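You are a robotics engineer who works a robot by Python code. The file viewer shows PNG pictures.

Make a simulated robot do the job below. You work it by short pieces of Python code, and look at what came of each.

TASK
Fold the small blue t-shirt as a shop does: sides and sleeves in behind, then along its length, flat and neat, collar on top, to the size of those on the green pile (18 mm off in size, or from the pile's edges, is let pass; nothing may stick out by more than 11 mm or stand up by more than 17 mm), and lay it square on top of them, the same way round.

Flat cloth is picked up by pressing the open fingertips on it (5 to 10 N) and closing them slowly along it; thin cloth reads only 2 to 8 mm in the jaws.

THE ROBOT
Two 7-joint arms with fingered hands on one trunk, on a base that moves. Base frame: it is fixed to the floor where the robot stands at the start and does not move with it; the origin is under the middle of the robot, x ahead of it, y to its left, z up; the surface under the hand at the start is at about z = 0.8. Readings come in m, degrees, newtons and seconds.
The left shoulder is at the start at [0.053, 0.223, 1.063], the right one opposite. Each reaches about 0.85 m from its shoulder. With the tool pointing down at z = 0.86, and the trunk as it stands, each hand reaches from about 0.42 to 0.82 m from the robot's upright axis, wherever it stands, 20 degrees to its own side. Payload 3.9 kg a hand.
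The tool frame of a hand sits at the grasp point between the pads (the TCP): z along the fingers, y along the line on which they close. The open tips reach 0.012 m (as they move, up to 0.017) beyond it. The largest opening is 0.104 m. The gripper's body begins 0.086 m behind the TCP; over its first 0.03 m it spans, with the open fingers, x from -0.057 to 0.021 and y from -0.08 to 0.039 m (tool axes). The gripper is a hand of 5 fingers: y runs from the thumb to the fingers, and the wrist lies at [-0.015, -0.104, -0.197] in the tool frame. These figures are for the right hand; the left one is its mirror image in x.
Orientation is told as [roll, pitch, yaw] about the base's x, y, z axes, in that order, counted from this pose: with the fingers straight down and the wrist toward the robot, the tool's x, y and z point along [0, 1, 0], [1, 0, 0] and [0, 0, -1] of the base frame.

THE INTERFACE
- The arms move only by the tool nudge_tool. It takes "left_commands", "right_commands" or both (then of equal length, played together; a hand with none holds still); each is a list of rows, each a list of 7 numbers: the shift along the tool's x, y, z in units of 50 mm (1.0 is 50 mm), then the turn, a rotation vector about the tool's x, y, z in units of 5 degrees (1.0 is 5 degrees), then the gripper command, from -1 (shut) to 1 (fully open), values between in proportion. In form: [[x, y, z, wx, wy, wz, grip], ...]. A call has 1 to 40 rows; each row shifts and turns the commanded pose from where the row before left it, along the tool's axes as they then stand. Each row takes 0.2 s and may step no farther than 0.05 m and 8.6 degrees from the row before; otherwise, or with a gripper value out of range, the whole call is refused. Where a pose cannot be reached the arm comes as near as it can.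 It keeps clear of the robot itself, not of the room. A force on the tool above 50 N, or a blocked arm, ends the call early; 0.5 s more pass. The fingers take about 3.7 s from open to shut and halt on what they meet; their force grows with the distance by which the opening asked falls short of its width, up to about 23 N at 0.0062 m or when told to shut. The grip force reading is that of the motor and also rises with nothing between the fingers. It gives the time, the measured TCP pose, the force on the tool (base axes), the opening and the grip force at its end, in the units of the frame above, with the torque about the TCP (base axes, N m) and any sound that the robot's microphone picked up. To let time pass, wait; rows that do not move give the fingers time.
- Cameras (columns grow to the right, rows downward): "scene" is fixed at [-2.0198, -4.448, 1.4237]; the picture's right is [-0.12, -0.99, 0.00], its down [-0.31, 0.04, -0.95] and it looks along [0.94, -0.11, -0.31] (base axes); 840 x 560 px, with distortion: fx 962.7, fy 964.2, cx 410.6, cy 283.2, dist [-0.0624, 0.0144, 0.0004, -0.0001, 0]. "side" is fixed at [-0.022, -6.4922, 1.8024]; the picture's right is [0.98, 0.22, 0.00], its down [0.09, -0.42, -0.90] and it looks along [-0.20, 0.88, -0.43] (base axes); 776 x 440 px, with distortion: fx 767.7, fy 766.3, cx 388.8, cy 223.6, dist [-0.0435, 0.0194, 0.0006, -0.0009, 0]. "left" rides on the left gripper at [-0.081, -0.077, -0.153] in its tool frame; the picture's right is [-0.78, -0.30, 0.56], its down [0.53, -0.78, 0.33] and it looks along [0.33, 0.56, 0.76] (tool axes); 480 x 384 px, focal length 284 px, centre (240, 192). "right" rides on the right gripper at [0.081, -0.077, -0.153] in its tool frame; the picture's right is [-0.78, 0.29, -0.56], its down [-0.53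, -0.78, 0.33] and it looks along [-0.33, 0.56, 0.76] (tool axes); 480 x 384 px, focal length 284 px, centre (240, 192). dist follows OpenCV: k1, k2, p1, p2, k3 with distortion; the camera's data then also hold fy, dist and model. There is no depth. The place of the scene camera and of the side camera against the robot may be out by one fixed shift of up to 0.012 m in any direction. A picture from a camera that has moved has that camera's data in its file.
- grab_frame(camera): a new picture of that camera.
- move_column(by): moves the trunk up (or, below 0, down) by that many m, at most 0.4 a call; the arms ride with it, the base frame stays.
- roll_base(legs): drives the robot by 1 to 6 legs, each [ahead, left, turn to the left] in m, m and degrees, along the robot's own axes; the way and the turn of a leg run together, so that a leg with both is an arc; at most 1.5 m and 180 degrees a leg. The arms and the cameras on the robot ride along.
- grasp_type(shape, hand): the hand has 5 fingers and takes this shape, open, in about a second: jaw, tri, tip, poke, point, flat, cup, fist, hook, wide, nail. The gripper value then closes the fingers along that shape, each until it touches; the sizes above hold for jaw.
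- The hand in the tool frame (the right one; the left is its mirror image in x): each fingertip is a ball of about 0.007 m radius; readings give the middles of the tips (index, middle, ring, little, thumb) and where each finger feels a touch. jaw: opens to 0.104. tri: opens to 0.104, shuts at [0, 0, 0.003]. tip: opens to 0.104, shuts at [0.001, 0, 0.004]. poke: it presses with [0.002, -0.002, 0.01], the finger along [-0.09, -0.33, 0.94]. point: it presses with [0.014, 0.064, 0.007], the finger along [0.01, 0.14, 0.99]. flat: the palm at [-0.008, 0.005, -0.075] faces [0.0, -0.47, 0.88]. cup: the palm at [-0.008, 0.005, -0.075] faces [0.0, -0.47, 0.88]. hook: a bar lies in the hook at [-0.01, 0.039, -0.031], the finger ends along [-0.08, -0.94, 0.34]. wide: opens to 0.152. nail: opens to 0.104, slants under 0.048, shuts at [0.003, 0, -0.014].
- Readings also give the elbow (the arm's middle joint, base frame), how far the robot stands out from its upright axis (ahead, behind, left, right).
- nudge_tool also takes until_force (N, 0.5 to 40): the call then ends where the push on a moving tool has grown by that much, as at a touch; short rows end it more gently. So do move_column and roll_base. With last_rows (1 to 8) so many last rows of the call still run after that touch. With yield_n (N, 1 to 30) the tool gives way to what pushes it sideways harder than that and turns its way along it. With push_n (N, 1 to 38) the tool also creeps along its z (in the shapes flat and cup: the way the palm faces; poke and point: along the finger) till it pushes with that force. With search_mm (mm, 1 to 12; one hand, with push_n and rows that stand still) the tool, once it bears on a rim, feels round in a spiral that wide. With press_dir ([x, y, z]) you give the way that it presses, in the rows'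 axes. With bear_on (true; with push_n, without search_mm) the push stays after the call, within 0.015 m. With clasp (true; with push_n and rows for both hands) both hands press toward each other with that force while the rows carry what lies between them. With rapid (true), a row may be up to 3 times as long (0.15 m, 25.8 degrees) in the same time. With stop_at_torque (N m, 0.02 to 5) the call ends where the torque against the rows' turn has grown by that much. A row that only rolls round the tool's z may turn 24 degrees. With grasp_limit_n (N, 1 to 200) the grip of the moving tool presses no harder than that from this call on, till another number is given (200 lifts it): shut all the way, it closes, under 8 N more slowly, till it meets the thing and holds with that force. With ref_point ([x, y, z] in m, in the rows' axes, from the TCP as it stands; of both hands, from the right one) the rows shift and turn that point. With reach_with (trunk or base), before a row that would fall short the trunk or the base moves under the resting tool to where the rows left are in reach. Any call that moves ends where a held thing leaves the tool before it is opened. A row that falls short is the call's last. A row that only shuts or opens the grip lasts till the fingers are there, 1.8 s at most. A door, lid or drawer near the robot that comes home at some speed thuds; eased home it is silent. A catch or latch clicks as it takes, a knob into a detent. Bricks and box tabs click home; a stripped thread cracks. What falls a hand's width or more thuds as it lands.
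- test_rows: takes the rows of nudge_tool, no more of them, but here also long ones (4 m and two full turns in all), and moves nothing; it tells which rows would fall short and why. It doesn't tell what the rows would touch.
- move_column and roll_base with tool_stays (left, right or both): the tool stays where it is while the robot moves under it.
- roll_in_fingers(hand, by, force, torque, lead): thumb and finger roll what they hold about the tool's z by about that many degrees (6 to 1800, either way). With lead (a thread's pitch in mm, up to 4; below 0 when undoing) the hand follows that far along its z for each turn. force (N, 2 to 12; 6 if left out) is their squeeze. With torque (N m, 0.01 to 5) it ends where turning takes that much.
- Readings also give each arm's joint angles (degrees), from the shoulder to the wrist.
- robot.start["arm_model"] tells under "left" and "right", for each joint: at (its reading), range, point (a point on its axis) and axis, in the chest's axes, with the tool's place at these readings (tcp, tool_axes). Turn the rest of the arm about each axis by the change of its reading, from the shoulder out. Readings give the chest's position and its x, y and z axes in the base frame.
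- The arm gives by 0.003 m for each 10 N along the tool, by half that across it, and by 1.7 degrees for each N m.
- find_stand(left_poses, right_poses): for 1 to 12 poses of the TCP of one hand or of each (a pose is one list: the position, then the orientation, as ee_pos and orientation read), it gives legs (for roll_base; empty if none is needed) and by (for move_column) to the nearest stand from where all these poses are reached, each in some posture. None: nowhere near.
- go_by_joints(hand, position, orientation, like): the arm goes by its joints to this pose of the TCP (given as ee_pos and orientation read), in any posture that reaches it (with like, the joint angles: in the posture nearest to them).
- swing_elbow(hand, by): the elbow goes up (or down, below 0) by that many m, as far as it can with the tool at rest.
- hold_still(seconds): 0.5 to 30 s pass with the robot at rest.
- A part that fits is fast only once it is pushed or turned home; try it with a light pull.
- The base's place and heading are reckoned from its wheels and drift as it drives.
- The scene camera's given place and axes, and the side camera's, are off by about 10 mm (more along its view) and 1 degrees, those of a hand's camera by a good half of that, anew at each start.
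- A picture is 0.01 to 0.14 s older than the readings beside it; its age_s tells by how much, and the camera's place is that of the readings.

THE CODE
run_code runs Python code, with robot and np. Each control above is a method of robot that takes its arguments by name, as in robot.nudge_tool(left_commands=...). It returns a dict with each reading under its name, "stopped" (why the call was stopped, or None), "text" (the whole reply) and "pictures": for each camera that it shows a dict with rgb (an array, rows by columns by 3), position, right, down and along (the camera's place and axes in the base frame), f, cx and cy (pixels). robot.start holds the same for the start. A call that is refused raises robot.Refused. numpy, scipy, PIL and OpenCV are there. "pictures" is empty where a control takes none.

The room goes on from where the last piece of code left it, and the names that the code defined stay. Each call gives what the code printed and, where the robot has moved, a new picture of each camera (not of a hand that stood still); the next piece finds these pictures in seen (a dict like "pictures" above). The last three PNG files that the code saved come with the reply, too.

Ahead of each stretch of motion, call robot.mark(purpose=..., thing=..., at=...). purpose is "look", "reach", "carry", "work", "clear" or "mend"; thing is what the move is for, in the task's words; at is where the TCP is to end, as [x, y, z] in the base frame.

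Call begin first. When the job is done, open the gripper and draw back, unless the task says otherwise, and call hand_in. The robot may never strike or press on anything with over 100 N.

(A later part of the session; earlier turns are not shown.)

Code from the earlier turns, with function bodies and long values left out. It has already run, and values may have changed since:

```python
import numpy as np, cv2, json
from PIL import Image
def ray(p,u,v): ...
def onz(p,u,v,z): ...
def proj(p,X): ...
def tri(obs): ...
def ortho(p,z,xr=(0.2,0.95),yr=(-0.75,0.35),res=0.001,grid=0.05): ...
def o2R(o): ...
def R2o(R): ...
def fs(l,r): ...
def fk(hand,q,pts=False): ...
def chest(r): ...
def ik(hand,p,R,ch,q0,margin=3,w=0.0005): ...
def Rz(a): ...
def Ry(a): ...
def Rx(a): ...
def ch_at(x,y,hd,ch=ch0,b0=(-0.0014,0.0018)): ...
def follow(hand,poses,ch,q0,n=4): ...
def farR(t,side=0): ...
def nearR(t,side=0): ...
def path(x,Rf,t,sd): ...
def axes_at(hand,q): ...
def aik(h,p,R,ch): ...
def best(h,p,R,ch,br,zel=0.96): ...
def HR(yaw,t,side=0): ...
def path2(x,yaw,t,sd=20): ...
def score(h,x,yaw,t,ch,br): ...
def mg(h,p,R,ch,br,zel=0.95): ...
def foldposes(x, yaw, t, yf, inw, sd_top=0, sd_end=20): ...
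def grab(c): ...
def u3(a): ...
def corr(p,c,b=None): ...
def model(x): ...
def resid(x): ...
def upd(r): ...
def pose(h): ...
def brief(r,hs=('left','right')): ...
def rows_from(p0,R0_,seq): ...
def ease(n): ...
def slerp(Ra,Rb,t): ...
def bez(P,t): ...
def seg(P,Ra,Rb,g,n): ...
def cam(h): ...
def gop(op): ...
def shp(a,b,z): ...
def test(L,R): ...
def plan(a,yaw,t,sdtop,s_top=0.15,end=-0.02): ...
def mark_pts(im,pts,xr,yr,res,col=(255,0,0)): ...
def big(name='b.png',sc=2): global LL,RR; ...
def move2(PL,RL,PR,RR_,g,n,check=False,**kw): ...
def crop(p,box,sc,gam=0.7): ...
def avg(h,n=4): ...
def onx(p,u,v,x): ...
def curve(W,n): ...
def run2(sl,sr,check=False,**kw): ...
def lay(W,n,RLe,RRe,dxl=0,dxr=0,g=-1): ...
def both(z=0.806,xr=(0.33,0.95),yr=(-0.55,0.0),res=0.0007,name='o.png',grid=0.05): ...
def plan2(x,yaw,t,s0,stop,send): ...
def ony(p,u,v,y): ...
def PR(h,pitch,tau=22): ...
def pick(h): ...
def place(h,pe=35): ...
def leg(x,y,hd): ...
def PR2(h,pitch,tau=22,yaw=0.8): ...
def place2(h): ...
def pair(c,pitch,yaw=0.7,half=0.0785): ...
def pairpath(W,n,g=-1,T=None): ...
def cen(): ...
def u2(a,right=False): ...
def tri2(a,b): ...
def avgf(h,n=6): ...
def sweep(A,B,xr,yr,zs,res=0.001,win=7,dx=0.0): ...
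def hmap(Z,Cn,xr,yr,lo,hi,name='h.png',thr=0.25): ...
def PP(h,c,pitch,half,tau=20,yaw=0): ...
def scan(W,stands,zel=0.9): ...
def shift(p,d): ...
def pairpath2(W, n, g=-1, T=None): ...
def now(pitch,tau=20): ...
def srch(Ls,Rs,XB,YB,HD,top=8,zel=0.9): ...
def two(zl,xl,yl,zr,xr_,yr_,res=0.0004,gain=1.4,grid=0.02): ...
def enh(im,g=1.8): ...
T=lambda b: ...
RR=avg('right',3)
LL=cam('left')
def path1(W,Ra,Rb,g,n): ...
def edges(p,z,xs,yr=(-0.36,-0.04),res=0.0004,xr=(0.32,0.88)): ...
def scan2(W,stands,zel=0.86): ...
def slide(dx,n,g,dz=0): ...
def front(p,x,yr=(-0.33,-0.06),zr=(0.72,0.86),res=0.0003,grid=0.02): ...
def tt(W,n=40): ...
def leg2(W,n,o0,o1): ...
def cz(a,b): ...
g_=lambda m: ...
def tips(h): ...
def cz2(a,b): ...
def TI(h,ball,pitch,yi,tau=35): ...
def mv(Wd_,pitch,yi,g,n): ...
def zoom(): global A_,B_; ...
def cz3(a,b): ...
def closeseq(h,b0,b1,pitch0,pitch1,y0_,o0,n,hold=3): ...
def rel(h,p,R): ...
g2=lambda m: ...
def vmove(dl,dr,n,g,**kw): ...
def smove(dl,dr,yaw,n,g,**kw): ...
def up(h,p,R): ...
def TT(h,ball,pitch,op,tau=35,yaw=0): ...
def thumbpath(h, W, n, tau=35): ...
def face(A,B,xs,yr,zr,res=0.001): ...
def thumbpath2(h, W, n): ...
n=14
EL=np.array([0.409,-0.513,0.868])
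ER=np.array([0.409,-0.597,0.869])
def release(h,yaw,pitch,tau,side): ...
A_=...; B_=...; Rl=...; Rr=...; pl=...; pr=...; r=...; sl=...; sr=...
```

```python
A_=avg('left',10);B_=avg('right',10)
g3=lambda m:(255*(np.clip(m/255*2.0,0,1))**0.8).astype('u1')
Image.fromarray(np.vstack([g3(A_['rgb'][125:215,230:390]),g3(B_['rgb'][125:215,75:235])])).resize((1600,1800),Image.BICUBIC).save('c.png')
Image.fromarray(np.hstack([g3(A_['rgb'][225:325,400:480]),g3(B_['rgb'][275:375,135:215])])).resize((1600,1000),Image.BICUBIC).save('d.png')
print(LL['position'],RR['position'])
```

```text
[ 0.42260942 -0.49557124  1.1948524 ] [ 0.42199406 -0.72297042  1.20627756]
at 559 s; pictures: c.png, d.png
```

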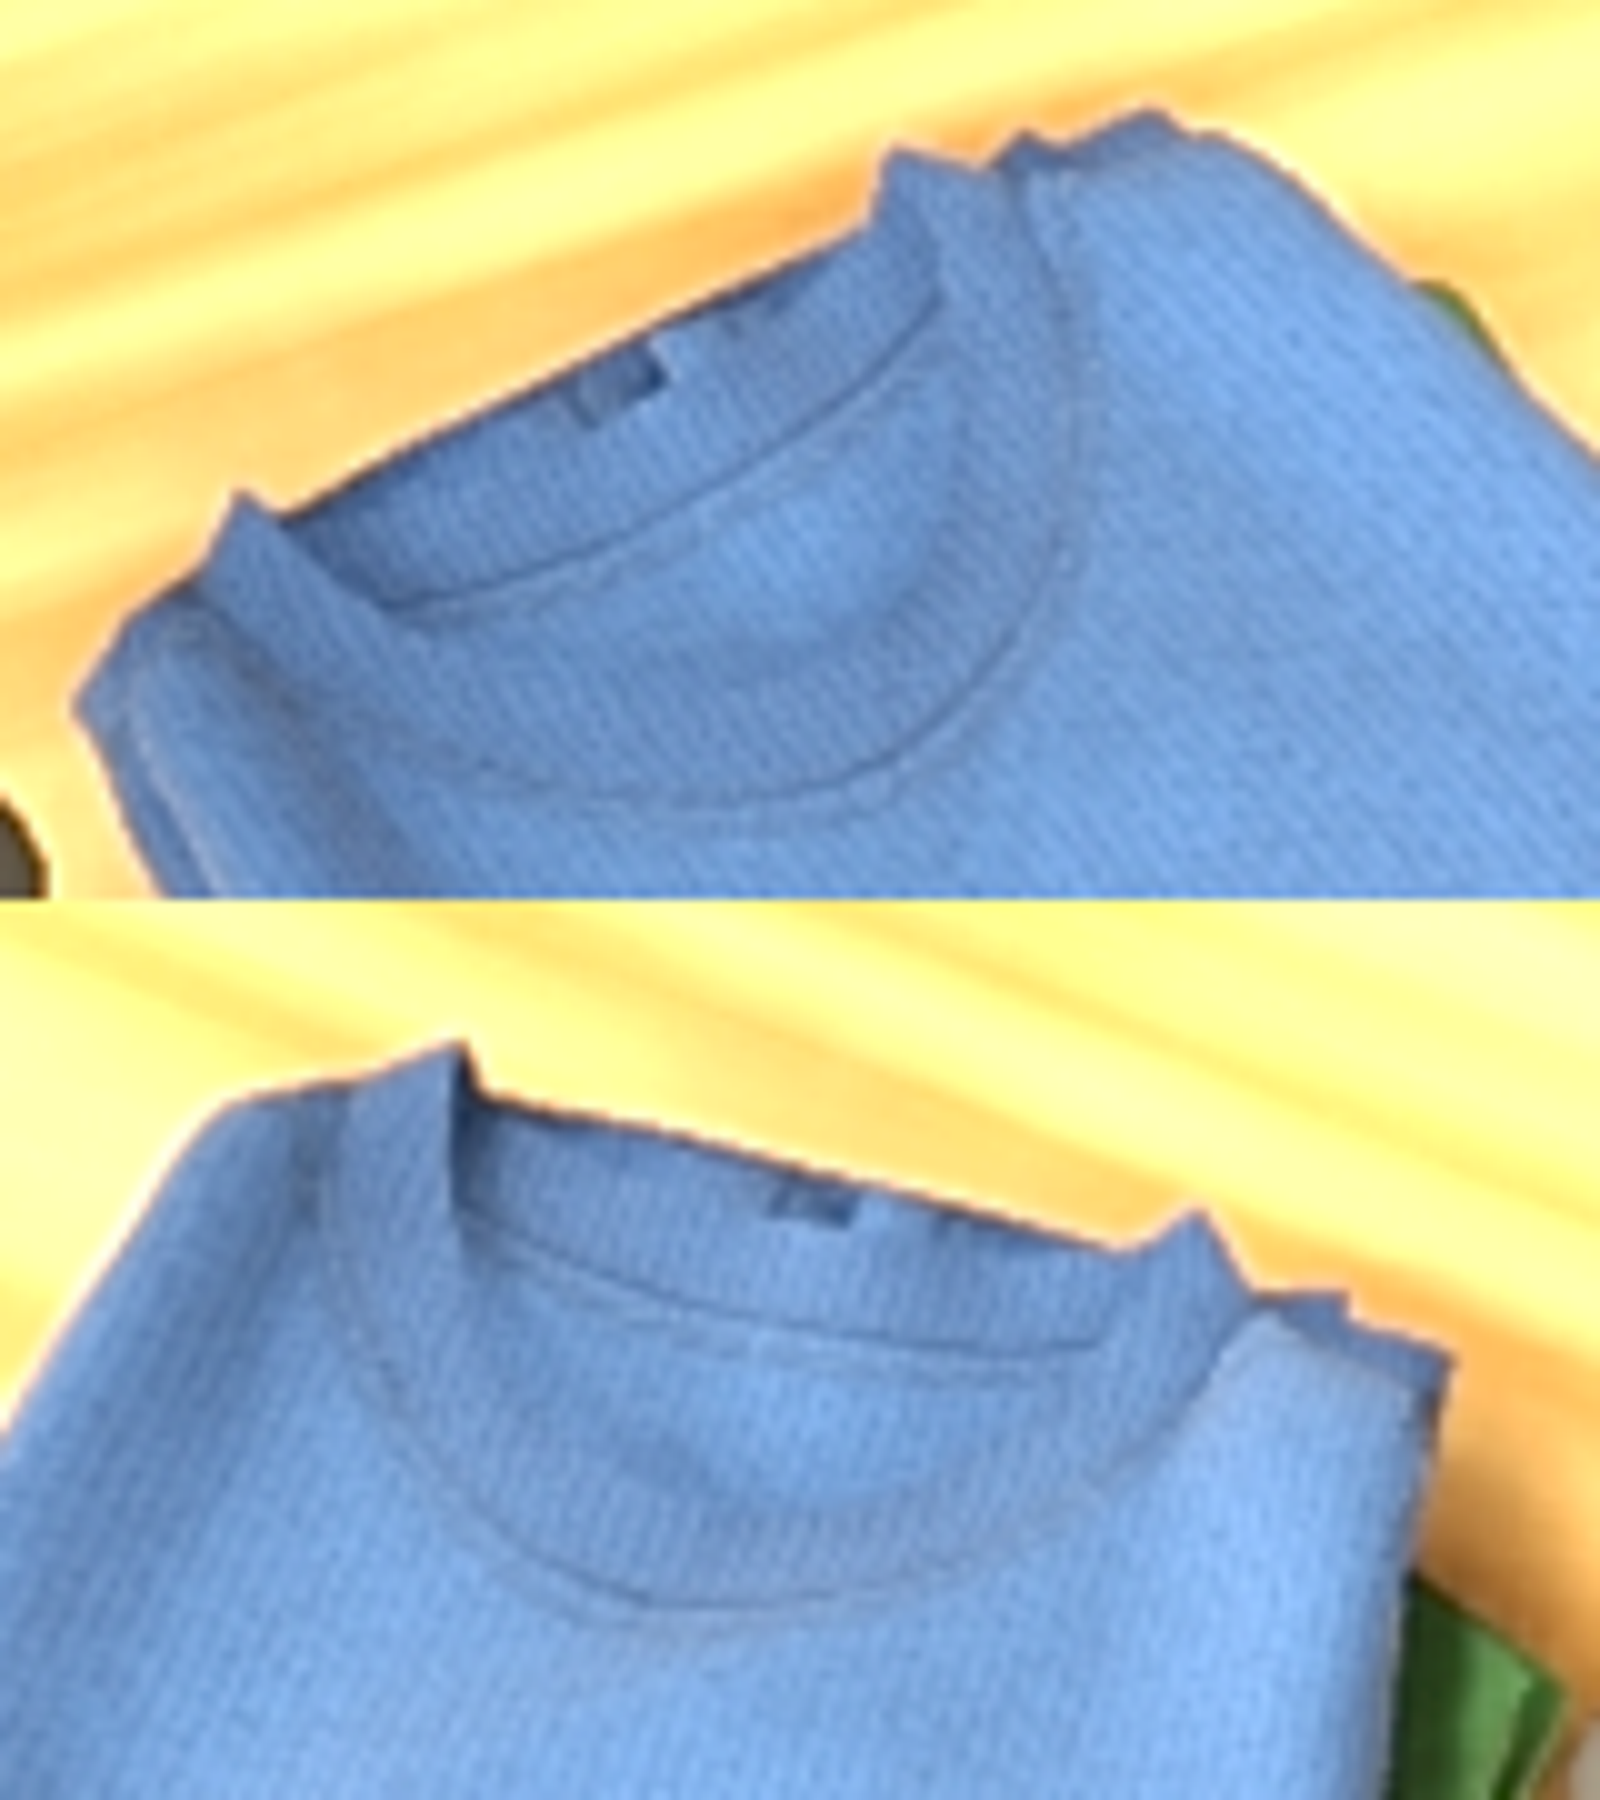

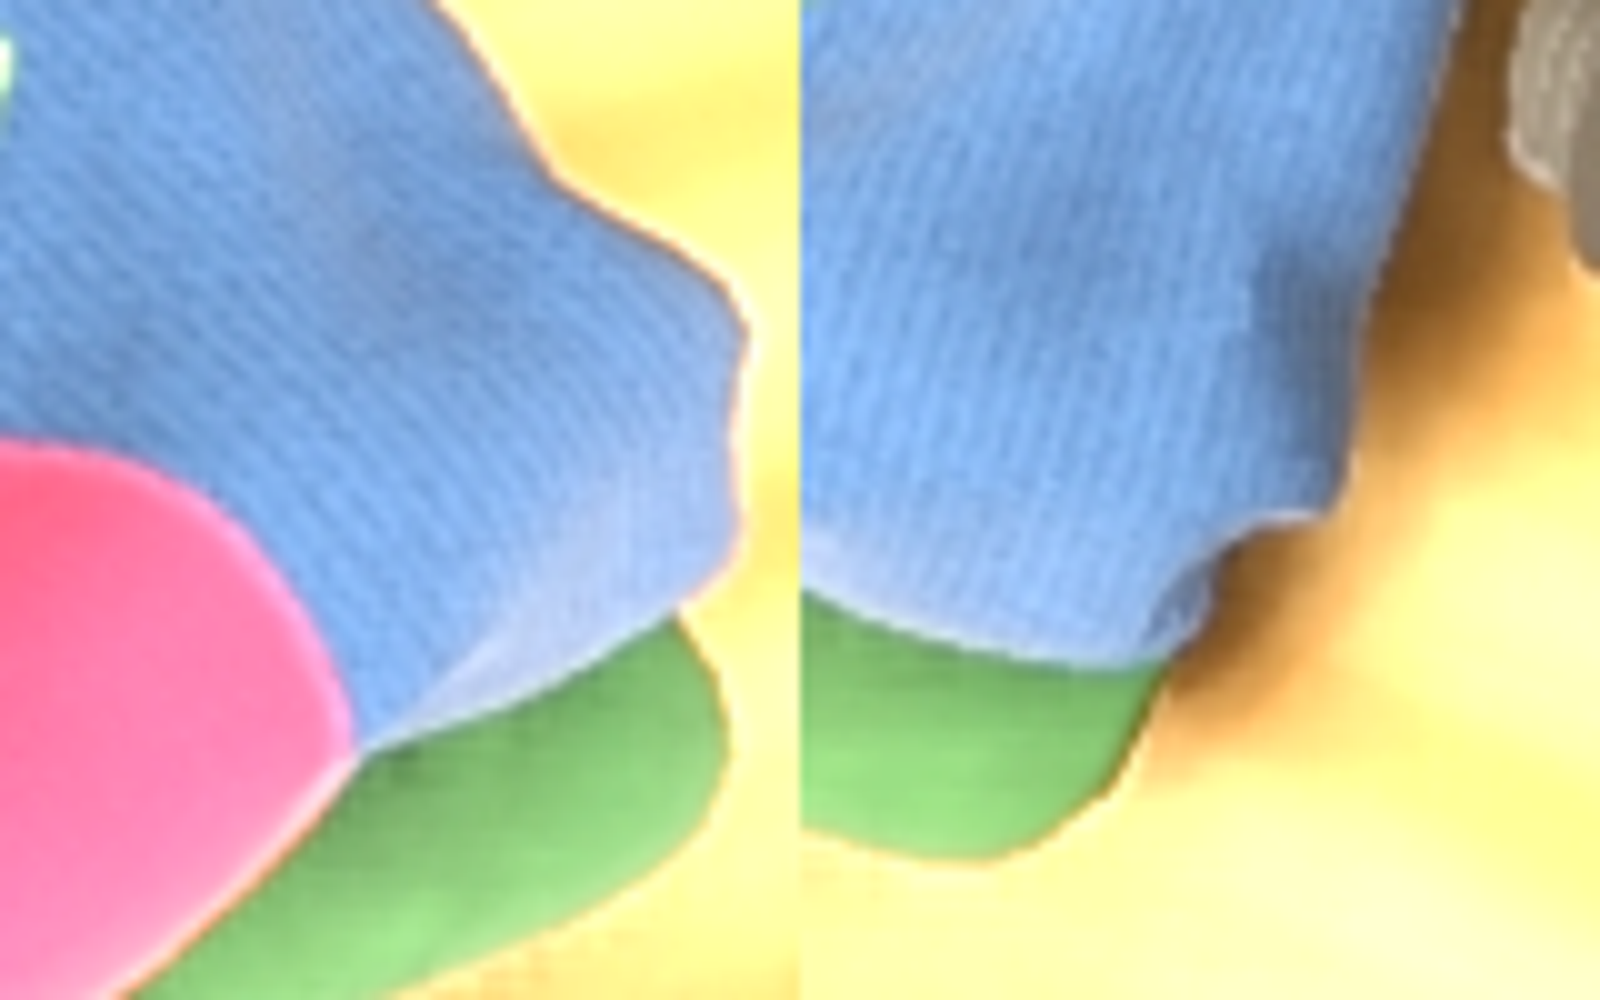

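```python
def cz4(a,b):
    X,e=tri([(A_,230+a[0]/10-0.5,125+a[1]/10-0.5),(B_,75+b[0]/10-0.5,125+(b[1]-900)/10-0.5)]);return X.round(4),round(e[0],4)
P_={}
for nm,a,b in [('Lpk',(241,488),(463,1038)),('Rpk',(893,146),(1200,1209)),('flapR',(650,338),(865,1188)),('neck mid',(672,385),(850,1230)),('hem R1',(1025,128),(1345,1292)),('hem R2',(1155,106),(1458,1357)),('sh R',(1225,135),(1410,1392)),('band R',(1030,180),(1265,1315))]:
    P_[nm]=cz4(a,b);print(nm,P_[nm])
u=P_['Rpk'][0]-P_['Lpk'][0];u=u[:2]/np.linalg.norm(u[:2]);nn=np.array([-u[1],u[0]])
for k,v in P_.items(): print(k,round(float((v[0][:2]-P_['Lpk'][0][:2])@nn),4))
```

```text
Lpk (array([ 0.6161, -0.529 ,  0.8656]), np.float64(0.0013))
Rpk (array([ 0.6341, -0.6321,  0.8616]), np.float64(0.0011))
flapR (array([ 0.6175, -0.5887,  0.863 ]), np.float64(0.0011))
neck mid (array([ 0.6111, -0.5891,  0.8607]), np.float64(0.0015))
hem R1 (array([ 0.6356, -0.6542,  0.8515]), np.float64(0.0011))
hem R2 (array([ 0.6328, -0.6731,  0.8497]), np.float64(0.0012))
sh R (array([ 0.6154, -0.6711,  0.8652]), np.float64(0.0013))
band R (array([ 0.6222, -0.647 ,  0.86  ]), np.float64(0.0011))
Lpk 0.0
Rpk -0.0
flapR -0.0089
neck mid -0.0153
hem R1 -0.0023
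hem R2 -0.0083
sh R -0.0251
band R -0.0143
at 559 s; pictures: none, as the robot has not moved
```

```python
g=gop(0.066)
pl,Rl=pose('left');pr,Rr=pose('right')
a,Ra=TT('left',[0.350,-0.575,0.875],36,0.066,35,-12);b,Rb=TT('right',[0.418,-0.735,0.836],42,0.066)
sl=path1([pl,a+[0.015,0.04,0.075],a],Rl,Ra,g,16)
sr=path1([pr,b+[0.0,-0.012,0.08],b+[-0.002,-0.003,0.025],b],Rr,Rb,g,16)
robot.mark(purpose='reach',thing='right corner of the fold of the blue t-shirt',at=[float(v) for v in b])
r=run2(sl,sr);big()
for h in('left','right'): print(h,tips(h))
```

```text
t 563.5 stopped None
  left [0.3806, -0.5799, 0.9007] [-35.1, -35.8, -11.9] F [0.7, -0.6, -1.2] op 0.0648 gf 0.1 q [61.5, 42.9, -62.7, 113.7, 17.7, -30.2, 76.3] el [0.078, -0.165, 0.919]
  right [0.4469, -0.7375, 0.8652] [34.6, -41.8, -0.3] F [-0.7, 0.4, -2.2] op 0.0678 gf 0.0 q [45.5, 46.0, -45.9, 103.4, 7.7, -19.2, 74.0] el [0.027, -1.047, 0.882]
  | left joints allow a turn about the tool's z of: [320.0, -140.0]
  | right joints allow a turn about the tool's z of: [160.0, -300.0]
left [array([ 0.4133, -0.5888,  0.9217]), array([ 0.349 , -0.575 ,  0.8746])]
right [array([ 0.4783, -0.7356,  0.8891]), array([ 0.4185, -0.7357,  0.8363])]
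at 564 s; pictures: scene, right, left, side, b.png
```

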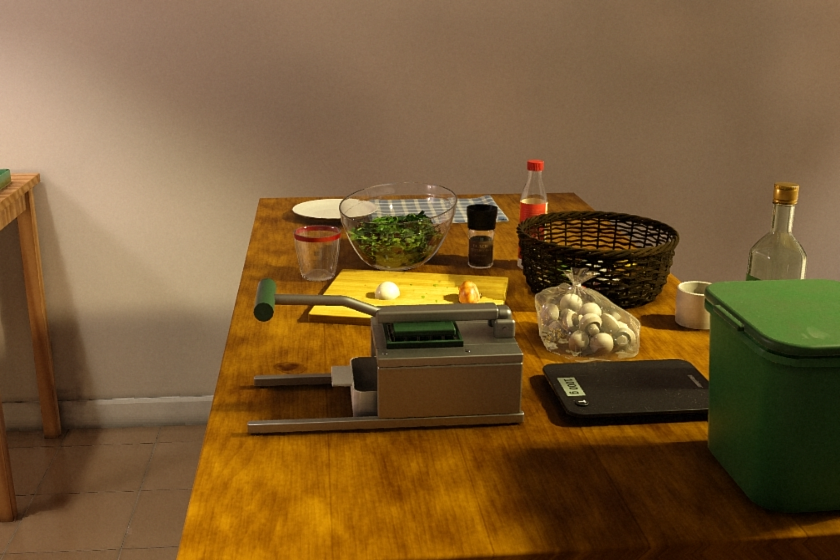

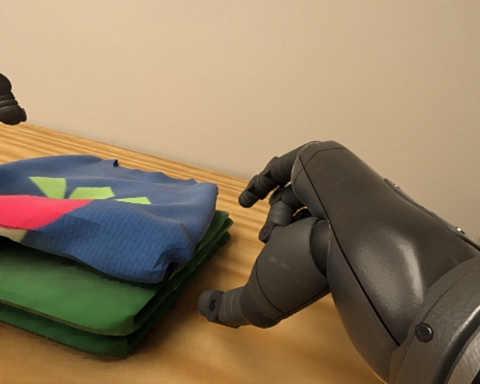

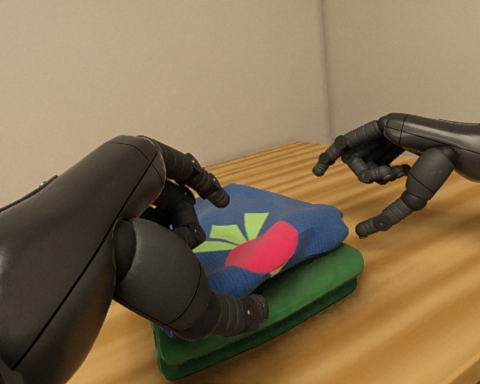

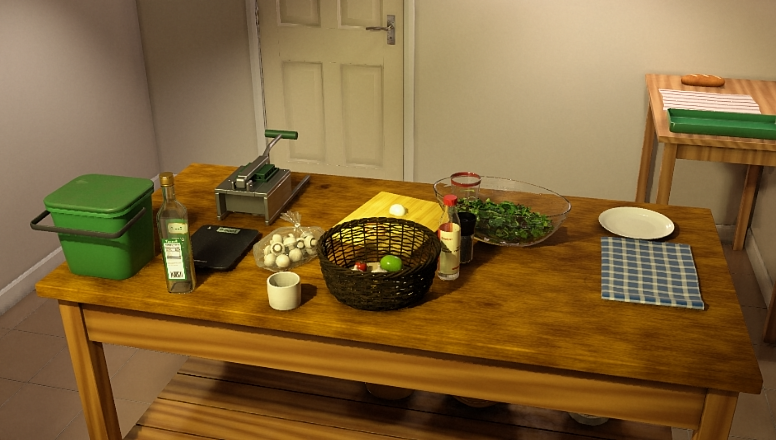

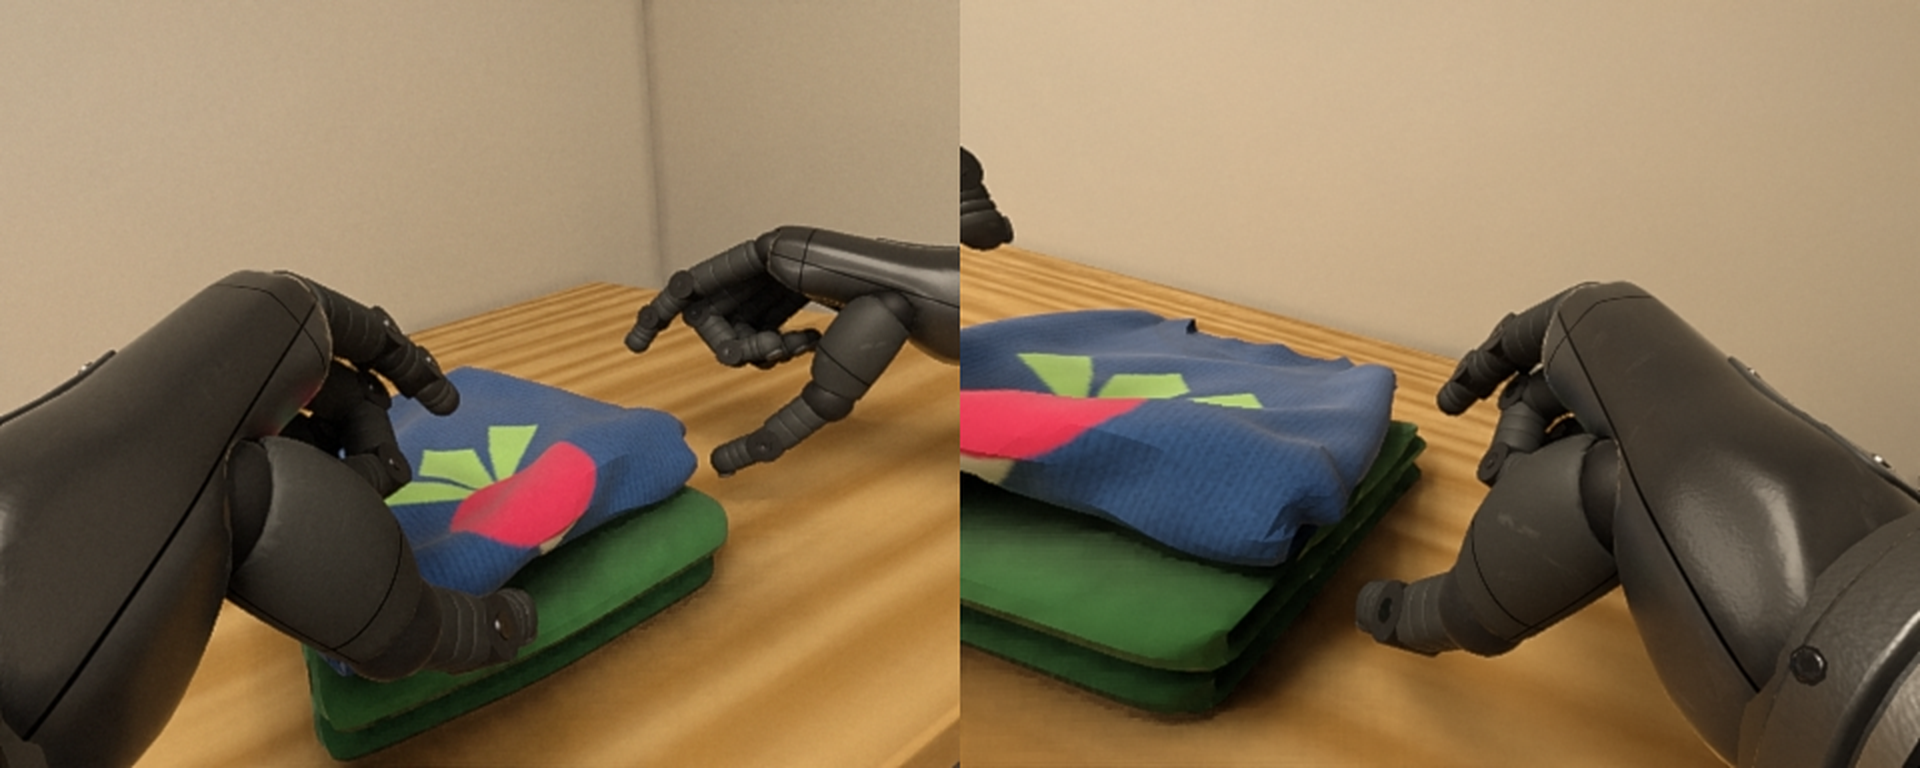

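```python
A_=avg('left',8);B_=avg('right',8)
Image.fromarray(np.vstack([g3(A_['rgb'][190:280,250:400]),g3(B_['rgb'][200:330,80:230])])).resize((1350,1980),Image.BICUBIC).save('c.png')
print(LL['position'],RR['position'])
print('corner',tri2((696,462),(1287,556)),'upper',tri2((685,432),(1338,522)),'thumb',tri2((726,458),(1376,607)))
for z in (0.83,0.835,0.84):
    print(z,[onz(RR,*u2(u,True),z).round(3) for u in [(1228,632),(1262,595),(1290,563),(1350,500)]],[onz(LL,*u2(u),z).round(3) for u in [(690,487),(715,500),(727,520)]])
```

```text
[ 0.22838756 -0.53144417  0.99292891] [ 0.27128177 -0.75734583  0.94635924]
corner (array([ 0.4074, -0.7032,  0.8529]), np.float64(0.0008)) upper (array([ 0.4223, -0.7117,  0.8598]), np.float64(0.0004)) thumb (array([ 0.4148, -0.7301,  0.8412]), np.float64(0.0004))
0.83 [array([ 0.4  , -0.693,  0.83 ]), array([ 0.419, -0.693,  0.83 ]), array([ 0.439, -0.692,  0.83 ]), array([ 0.497, -0.693,  0.83 ])] [array([ 0.42, -0.71,  0.83]), array([ 0.404, -0.71 ,  0.83 ]), array([ 0.389, -0.702,  0.83 ])]
0.835 [array([ 0.394, -0.696,  0.835]), array([ 0.413, -0.696,  0.835]), array([ 0.432, -0.695,  0.835]), array([ 0.487, -0.696,  0.835])] [array([ 0.414, -0.705,  0.835]), array([ 0.398, -0.705,  0.835]), array([ 0.384, -0.697,  0.835])]
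0.84 [array([ 0.389, -0.698,  0.84 ]), array([ 0.406, -0.698,  0.84 ]), array([ 0.425, -0.698,  0.84 ]), array([ 0.477, -0.699,  0.84 ])] [array([ 0.408, -0.699,  0.84 ]), array([ 0.393, -0.699,  0.84 ]), array([ 0.379, -0.692,  0.84 ])]
at 564 s; pictures: c.png
```

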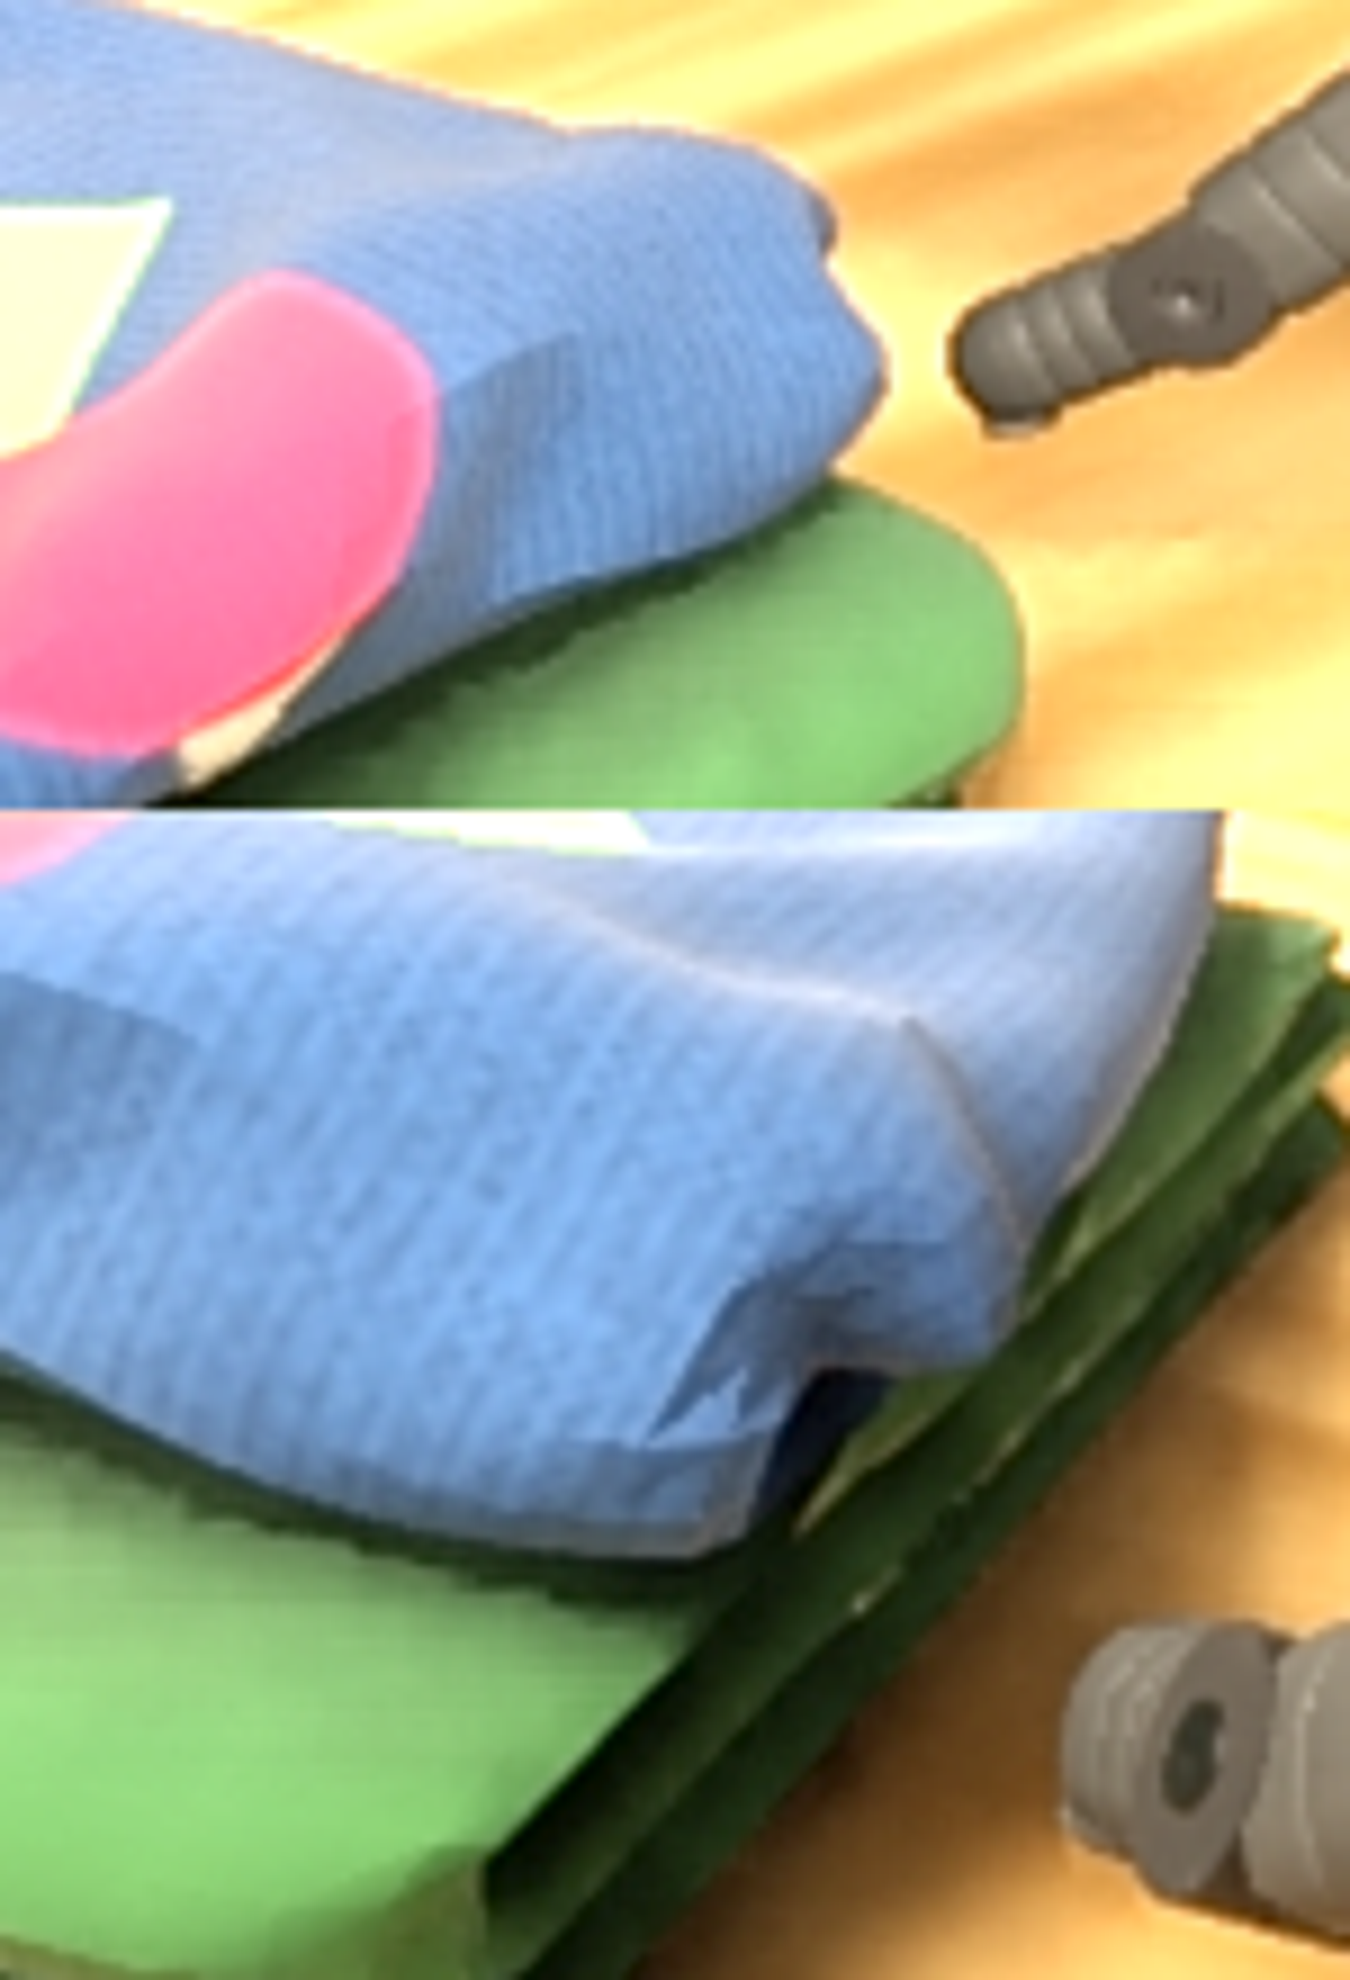

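```python
def ray(p,u):
    d=np.array(p['along'])+np.array(p['right'])*(u[0]-p['cx'])/p['f']+np.array(p['down'])*(u[1]-p['cy'])/p['f'];return np.array(p['position']),d/np.linalg.norm(d)
for u in [(965,492),(1010,495),(1060,503),(1100,514),(1140,533),(1180,552),(1230,562),(1280,566)]:
    o,d=ray(RR,u2(u,True));print(u,[(o+d*(x-o[0])/d[0]).round(3).tolist() for x in (0.405,0.415,0.425,0.435)])
Image.fromarray(g3(B_['rgb'][180:320,0:200])).resize((1800,1260),Image.BICUBIC).save('c.png')
```

```text
(965, 492) [[0.405, -0.597, 0.842], [0.415, -0.585, 0.835], [0.425, -0.573, 0.827], [0.435, -0.561, 0.819]]
(1010, 495) [[0.405, -0.613, 0.846], [0.415, -0.603, 0.839], [0.425, -0.592, 0.831], [0.435, -0.581, 0.824]]
(1060, 503) [[0.405, -0.631, 0.849], [0.415, -0.622, 0.842], [0.425, -0.612, 0.835], [0.435, -0.603, 0.827]]
(1100, 514) [[0.405, -0.645, 0.85], [0.415, -0.636, 0.843], [0.425, -0.628, 0.835], [0.435, -0.62, 0.828]]
(1140, 533) [[0.405, -0.659, 0.848], [0.415, -0.651, 0.841], [0.425, -0.644, 0.833], [0.435, -0.636, 0.826]]
(1180, 552) [[0.405, -0.672, 0.846], [0.415, -0.666, 0.839], [0.425, -0.659, 0.831], [0.435, -0.653, 0.824]]
(1230, 562) [[0.405, -0.688, 0.848], [0.415, -0.683, 0.841], [0.425, -0.677, 0.833], [0.435, -0.672, 0.826]]
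(1280, 566) [[0.405, -0.703, 0.852], [0.415, -0.699, 0.845], [0.425, -0.695, 0.838], [0.435, -0.691, 0.831]]
at 564 s; pictures: c.png
```

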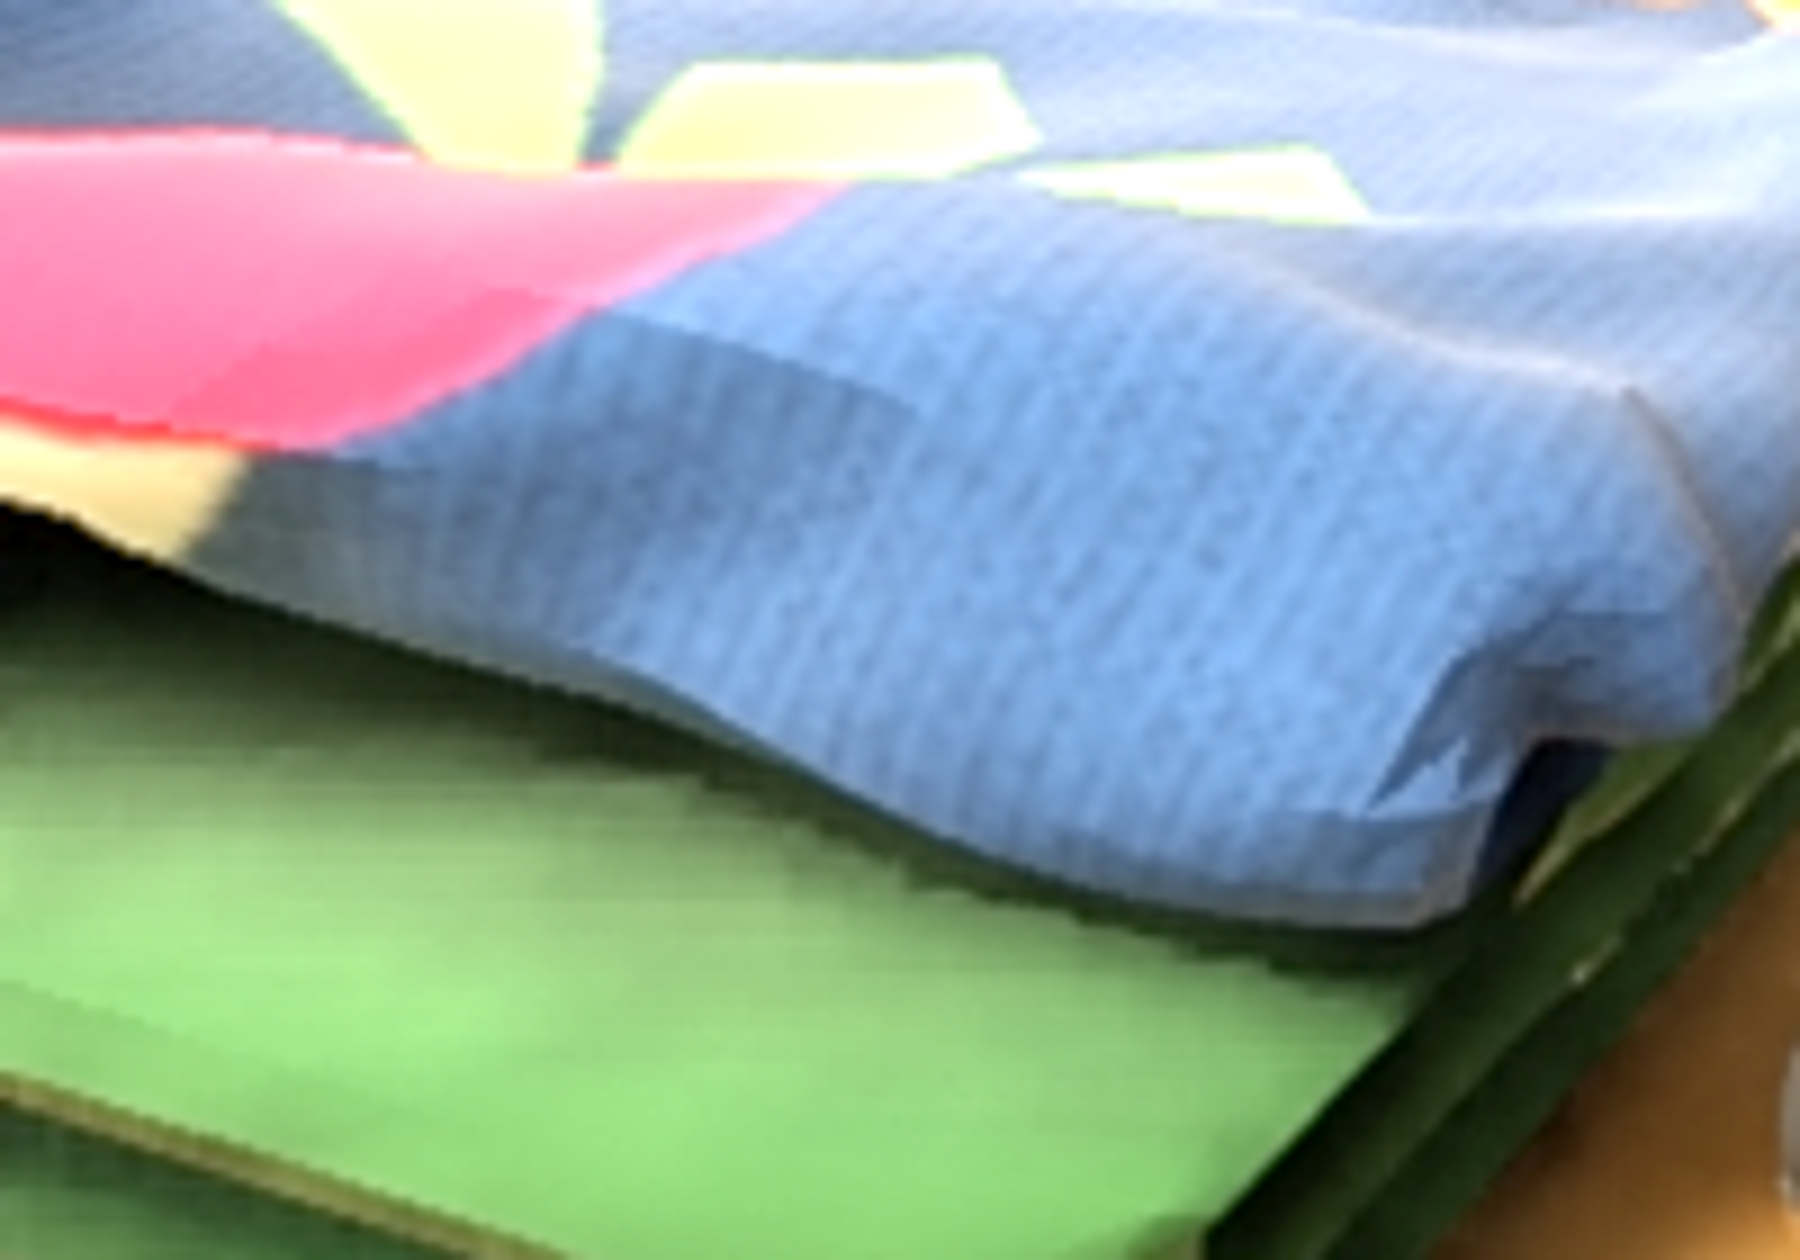

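```python
print(pose('left'),pose('right'))
print(tips('left'),tips('right'))
big()
```

```text
(array([ 0.3806, -0.5799,  0.9007]), array([[ 0.49783105,  0.79363323,  0.34972923],
       [ 0.7312093 , -0.16724475, -0.66133361],
       [-0.46636596,  0.58495767, -0.66357163]])) (array([ 0.4469, -0.7375,  0.8652]), array([[-0.37417119,  0.74546578,  0.55161281],
       [ 0.82510683, -0.00390329,  0.56496326],
       [ 0.42331388,  0.66653247, -0.61362841]]))
[array([ 0.4133, -0.5888,  0.9217]), array([ 0.349 , -0.575 ,  0.8746])] [array([ 0.4783, -0.7356,  0.8891]), array([ 0.4185, -0.7357,  0.8363])]
at 564 s; pictures: b.png
```

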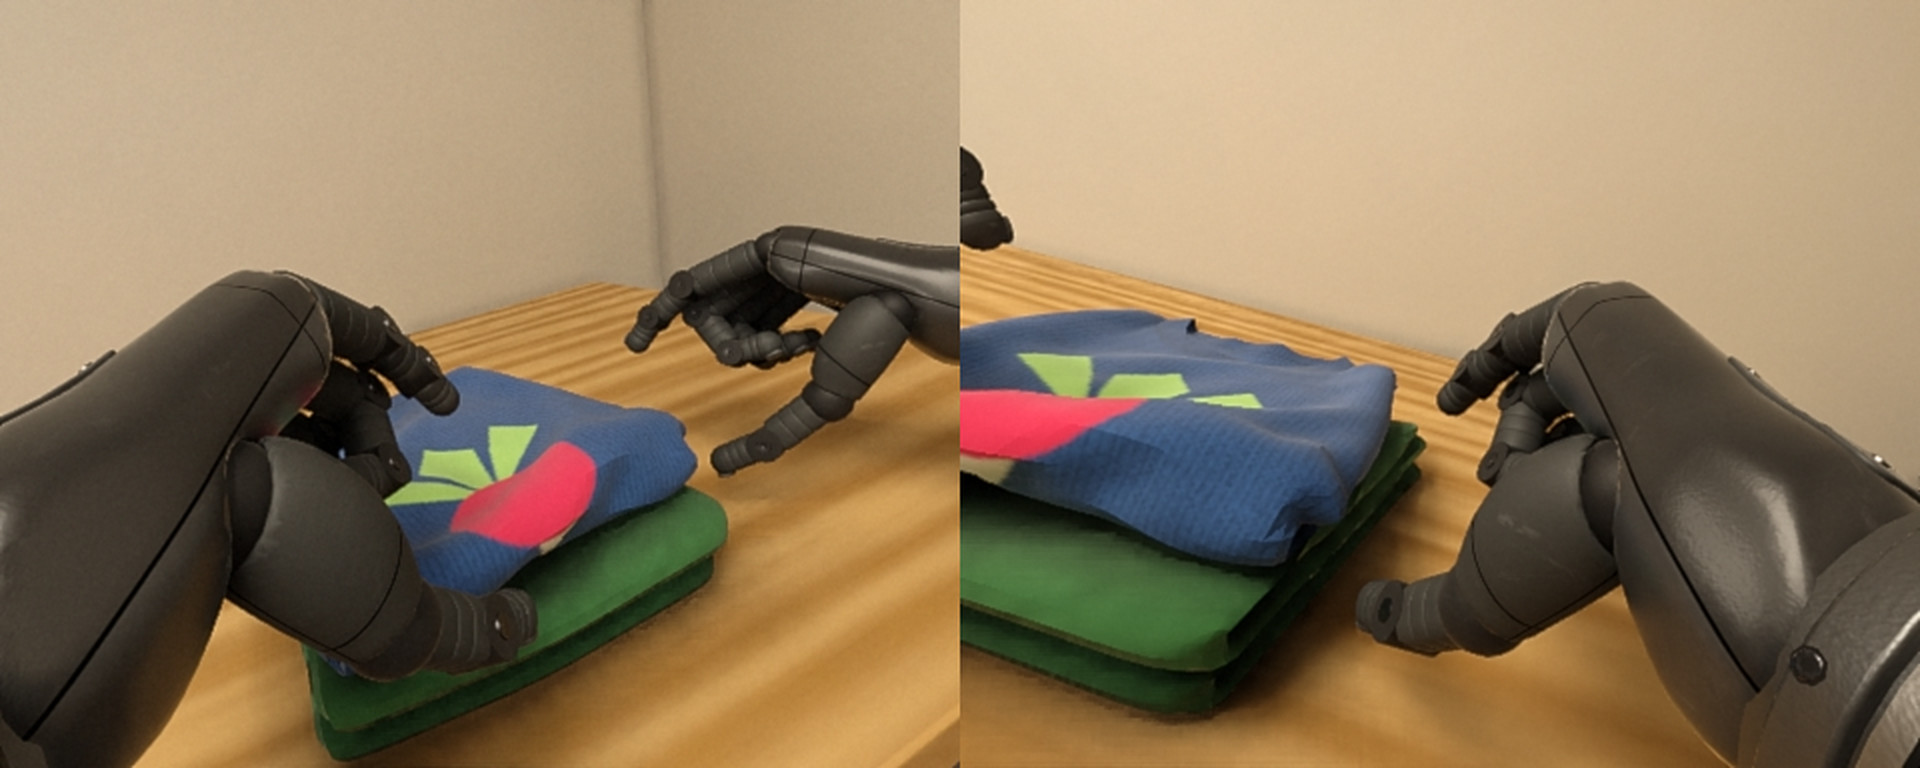

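```python
LL=avg('left',6);RR=avg('right',6)
a=Image.fromarray(LL['rgb']).crop((180,170,380,320)).resize((1200,900),Image.BICUBIC)
b=Image.fromarray(RR['rgb']).crop((0,170,200,320)).resize((1200,900),Image.BICUBIC)
def gm(im,g=0.55): return Image.fromarray((255*(np.asarray(im)/255.)**g).astype('u1'))
def proj(p,X):
    d=np.array(X)-np.array(p['position']);z=d@np.array(p['along'])
    return p['cx']+p['f']*(d@np.array(p['right']))/z,p['cy']+p['f']*(d@np.array(p['down']))/z
from PIL import ImageDraw
for im,p,(x0,y0),nm in((a,LL,(180,170),'a.png'),(b,RR,(0,170),'c.png')):
    im=gm(im);d=ImageDraw.Draw(im)
    for x in (0.38,0.40,0.42):
        for y in np.arange(-0.70,-0.55,0.02):
            u,v=proj(p,[x,y,0.843]);u=(u+.5-x0)*6;v=(v+.5-y0)*6
            d.ellipse([u-2,v-2,u+2,v+2],fill=(255,255,0));d.text((u+4,v),f'{x:.2f},{y:.2f}',fill=(255,255,255))
    im.save(nm)
print(LL['position'],RR['position'])
```

```text
[ 0.22838756 -0.53144417  0.99292891] [ 0.27128177 -0.75734583  0.94635924]
at 564 s; pictures: a.png, c.png
```

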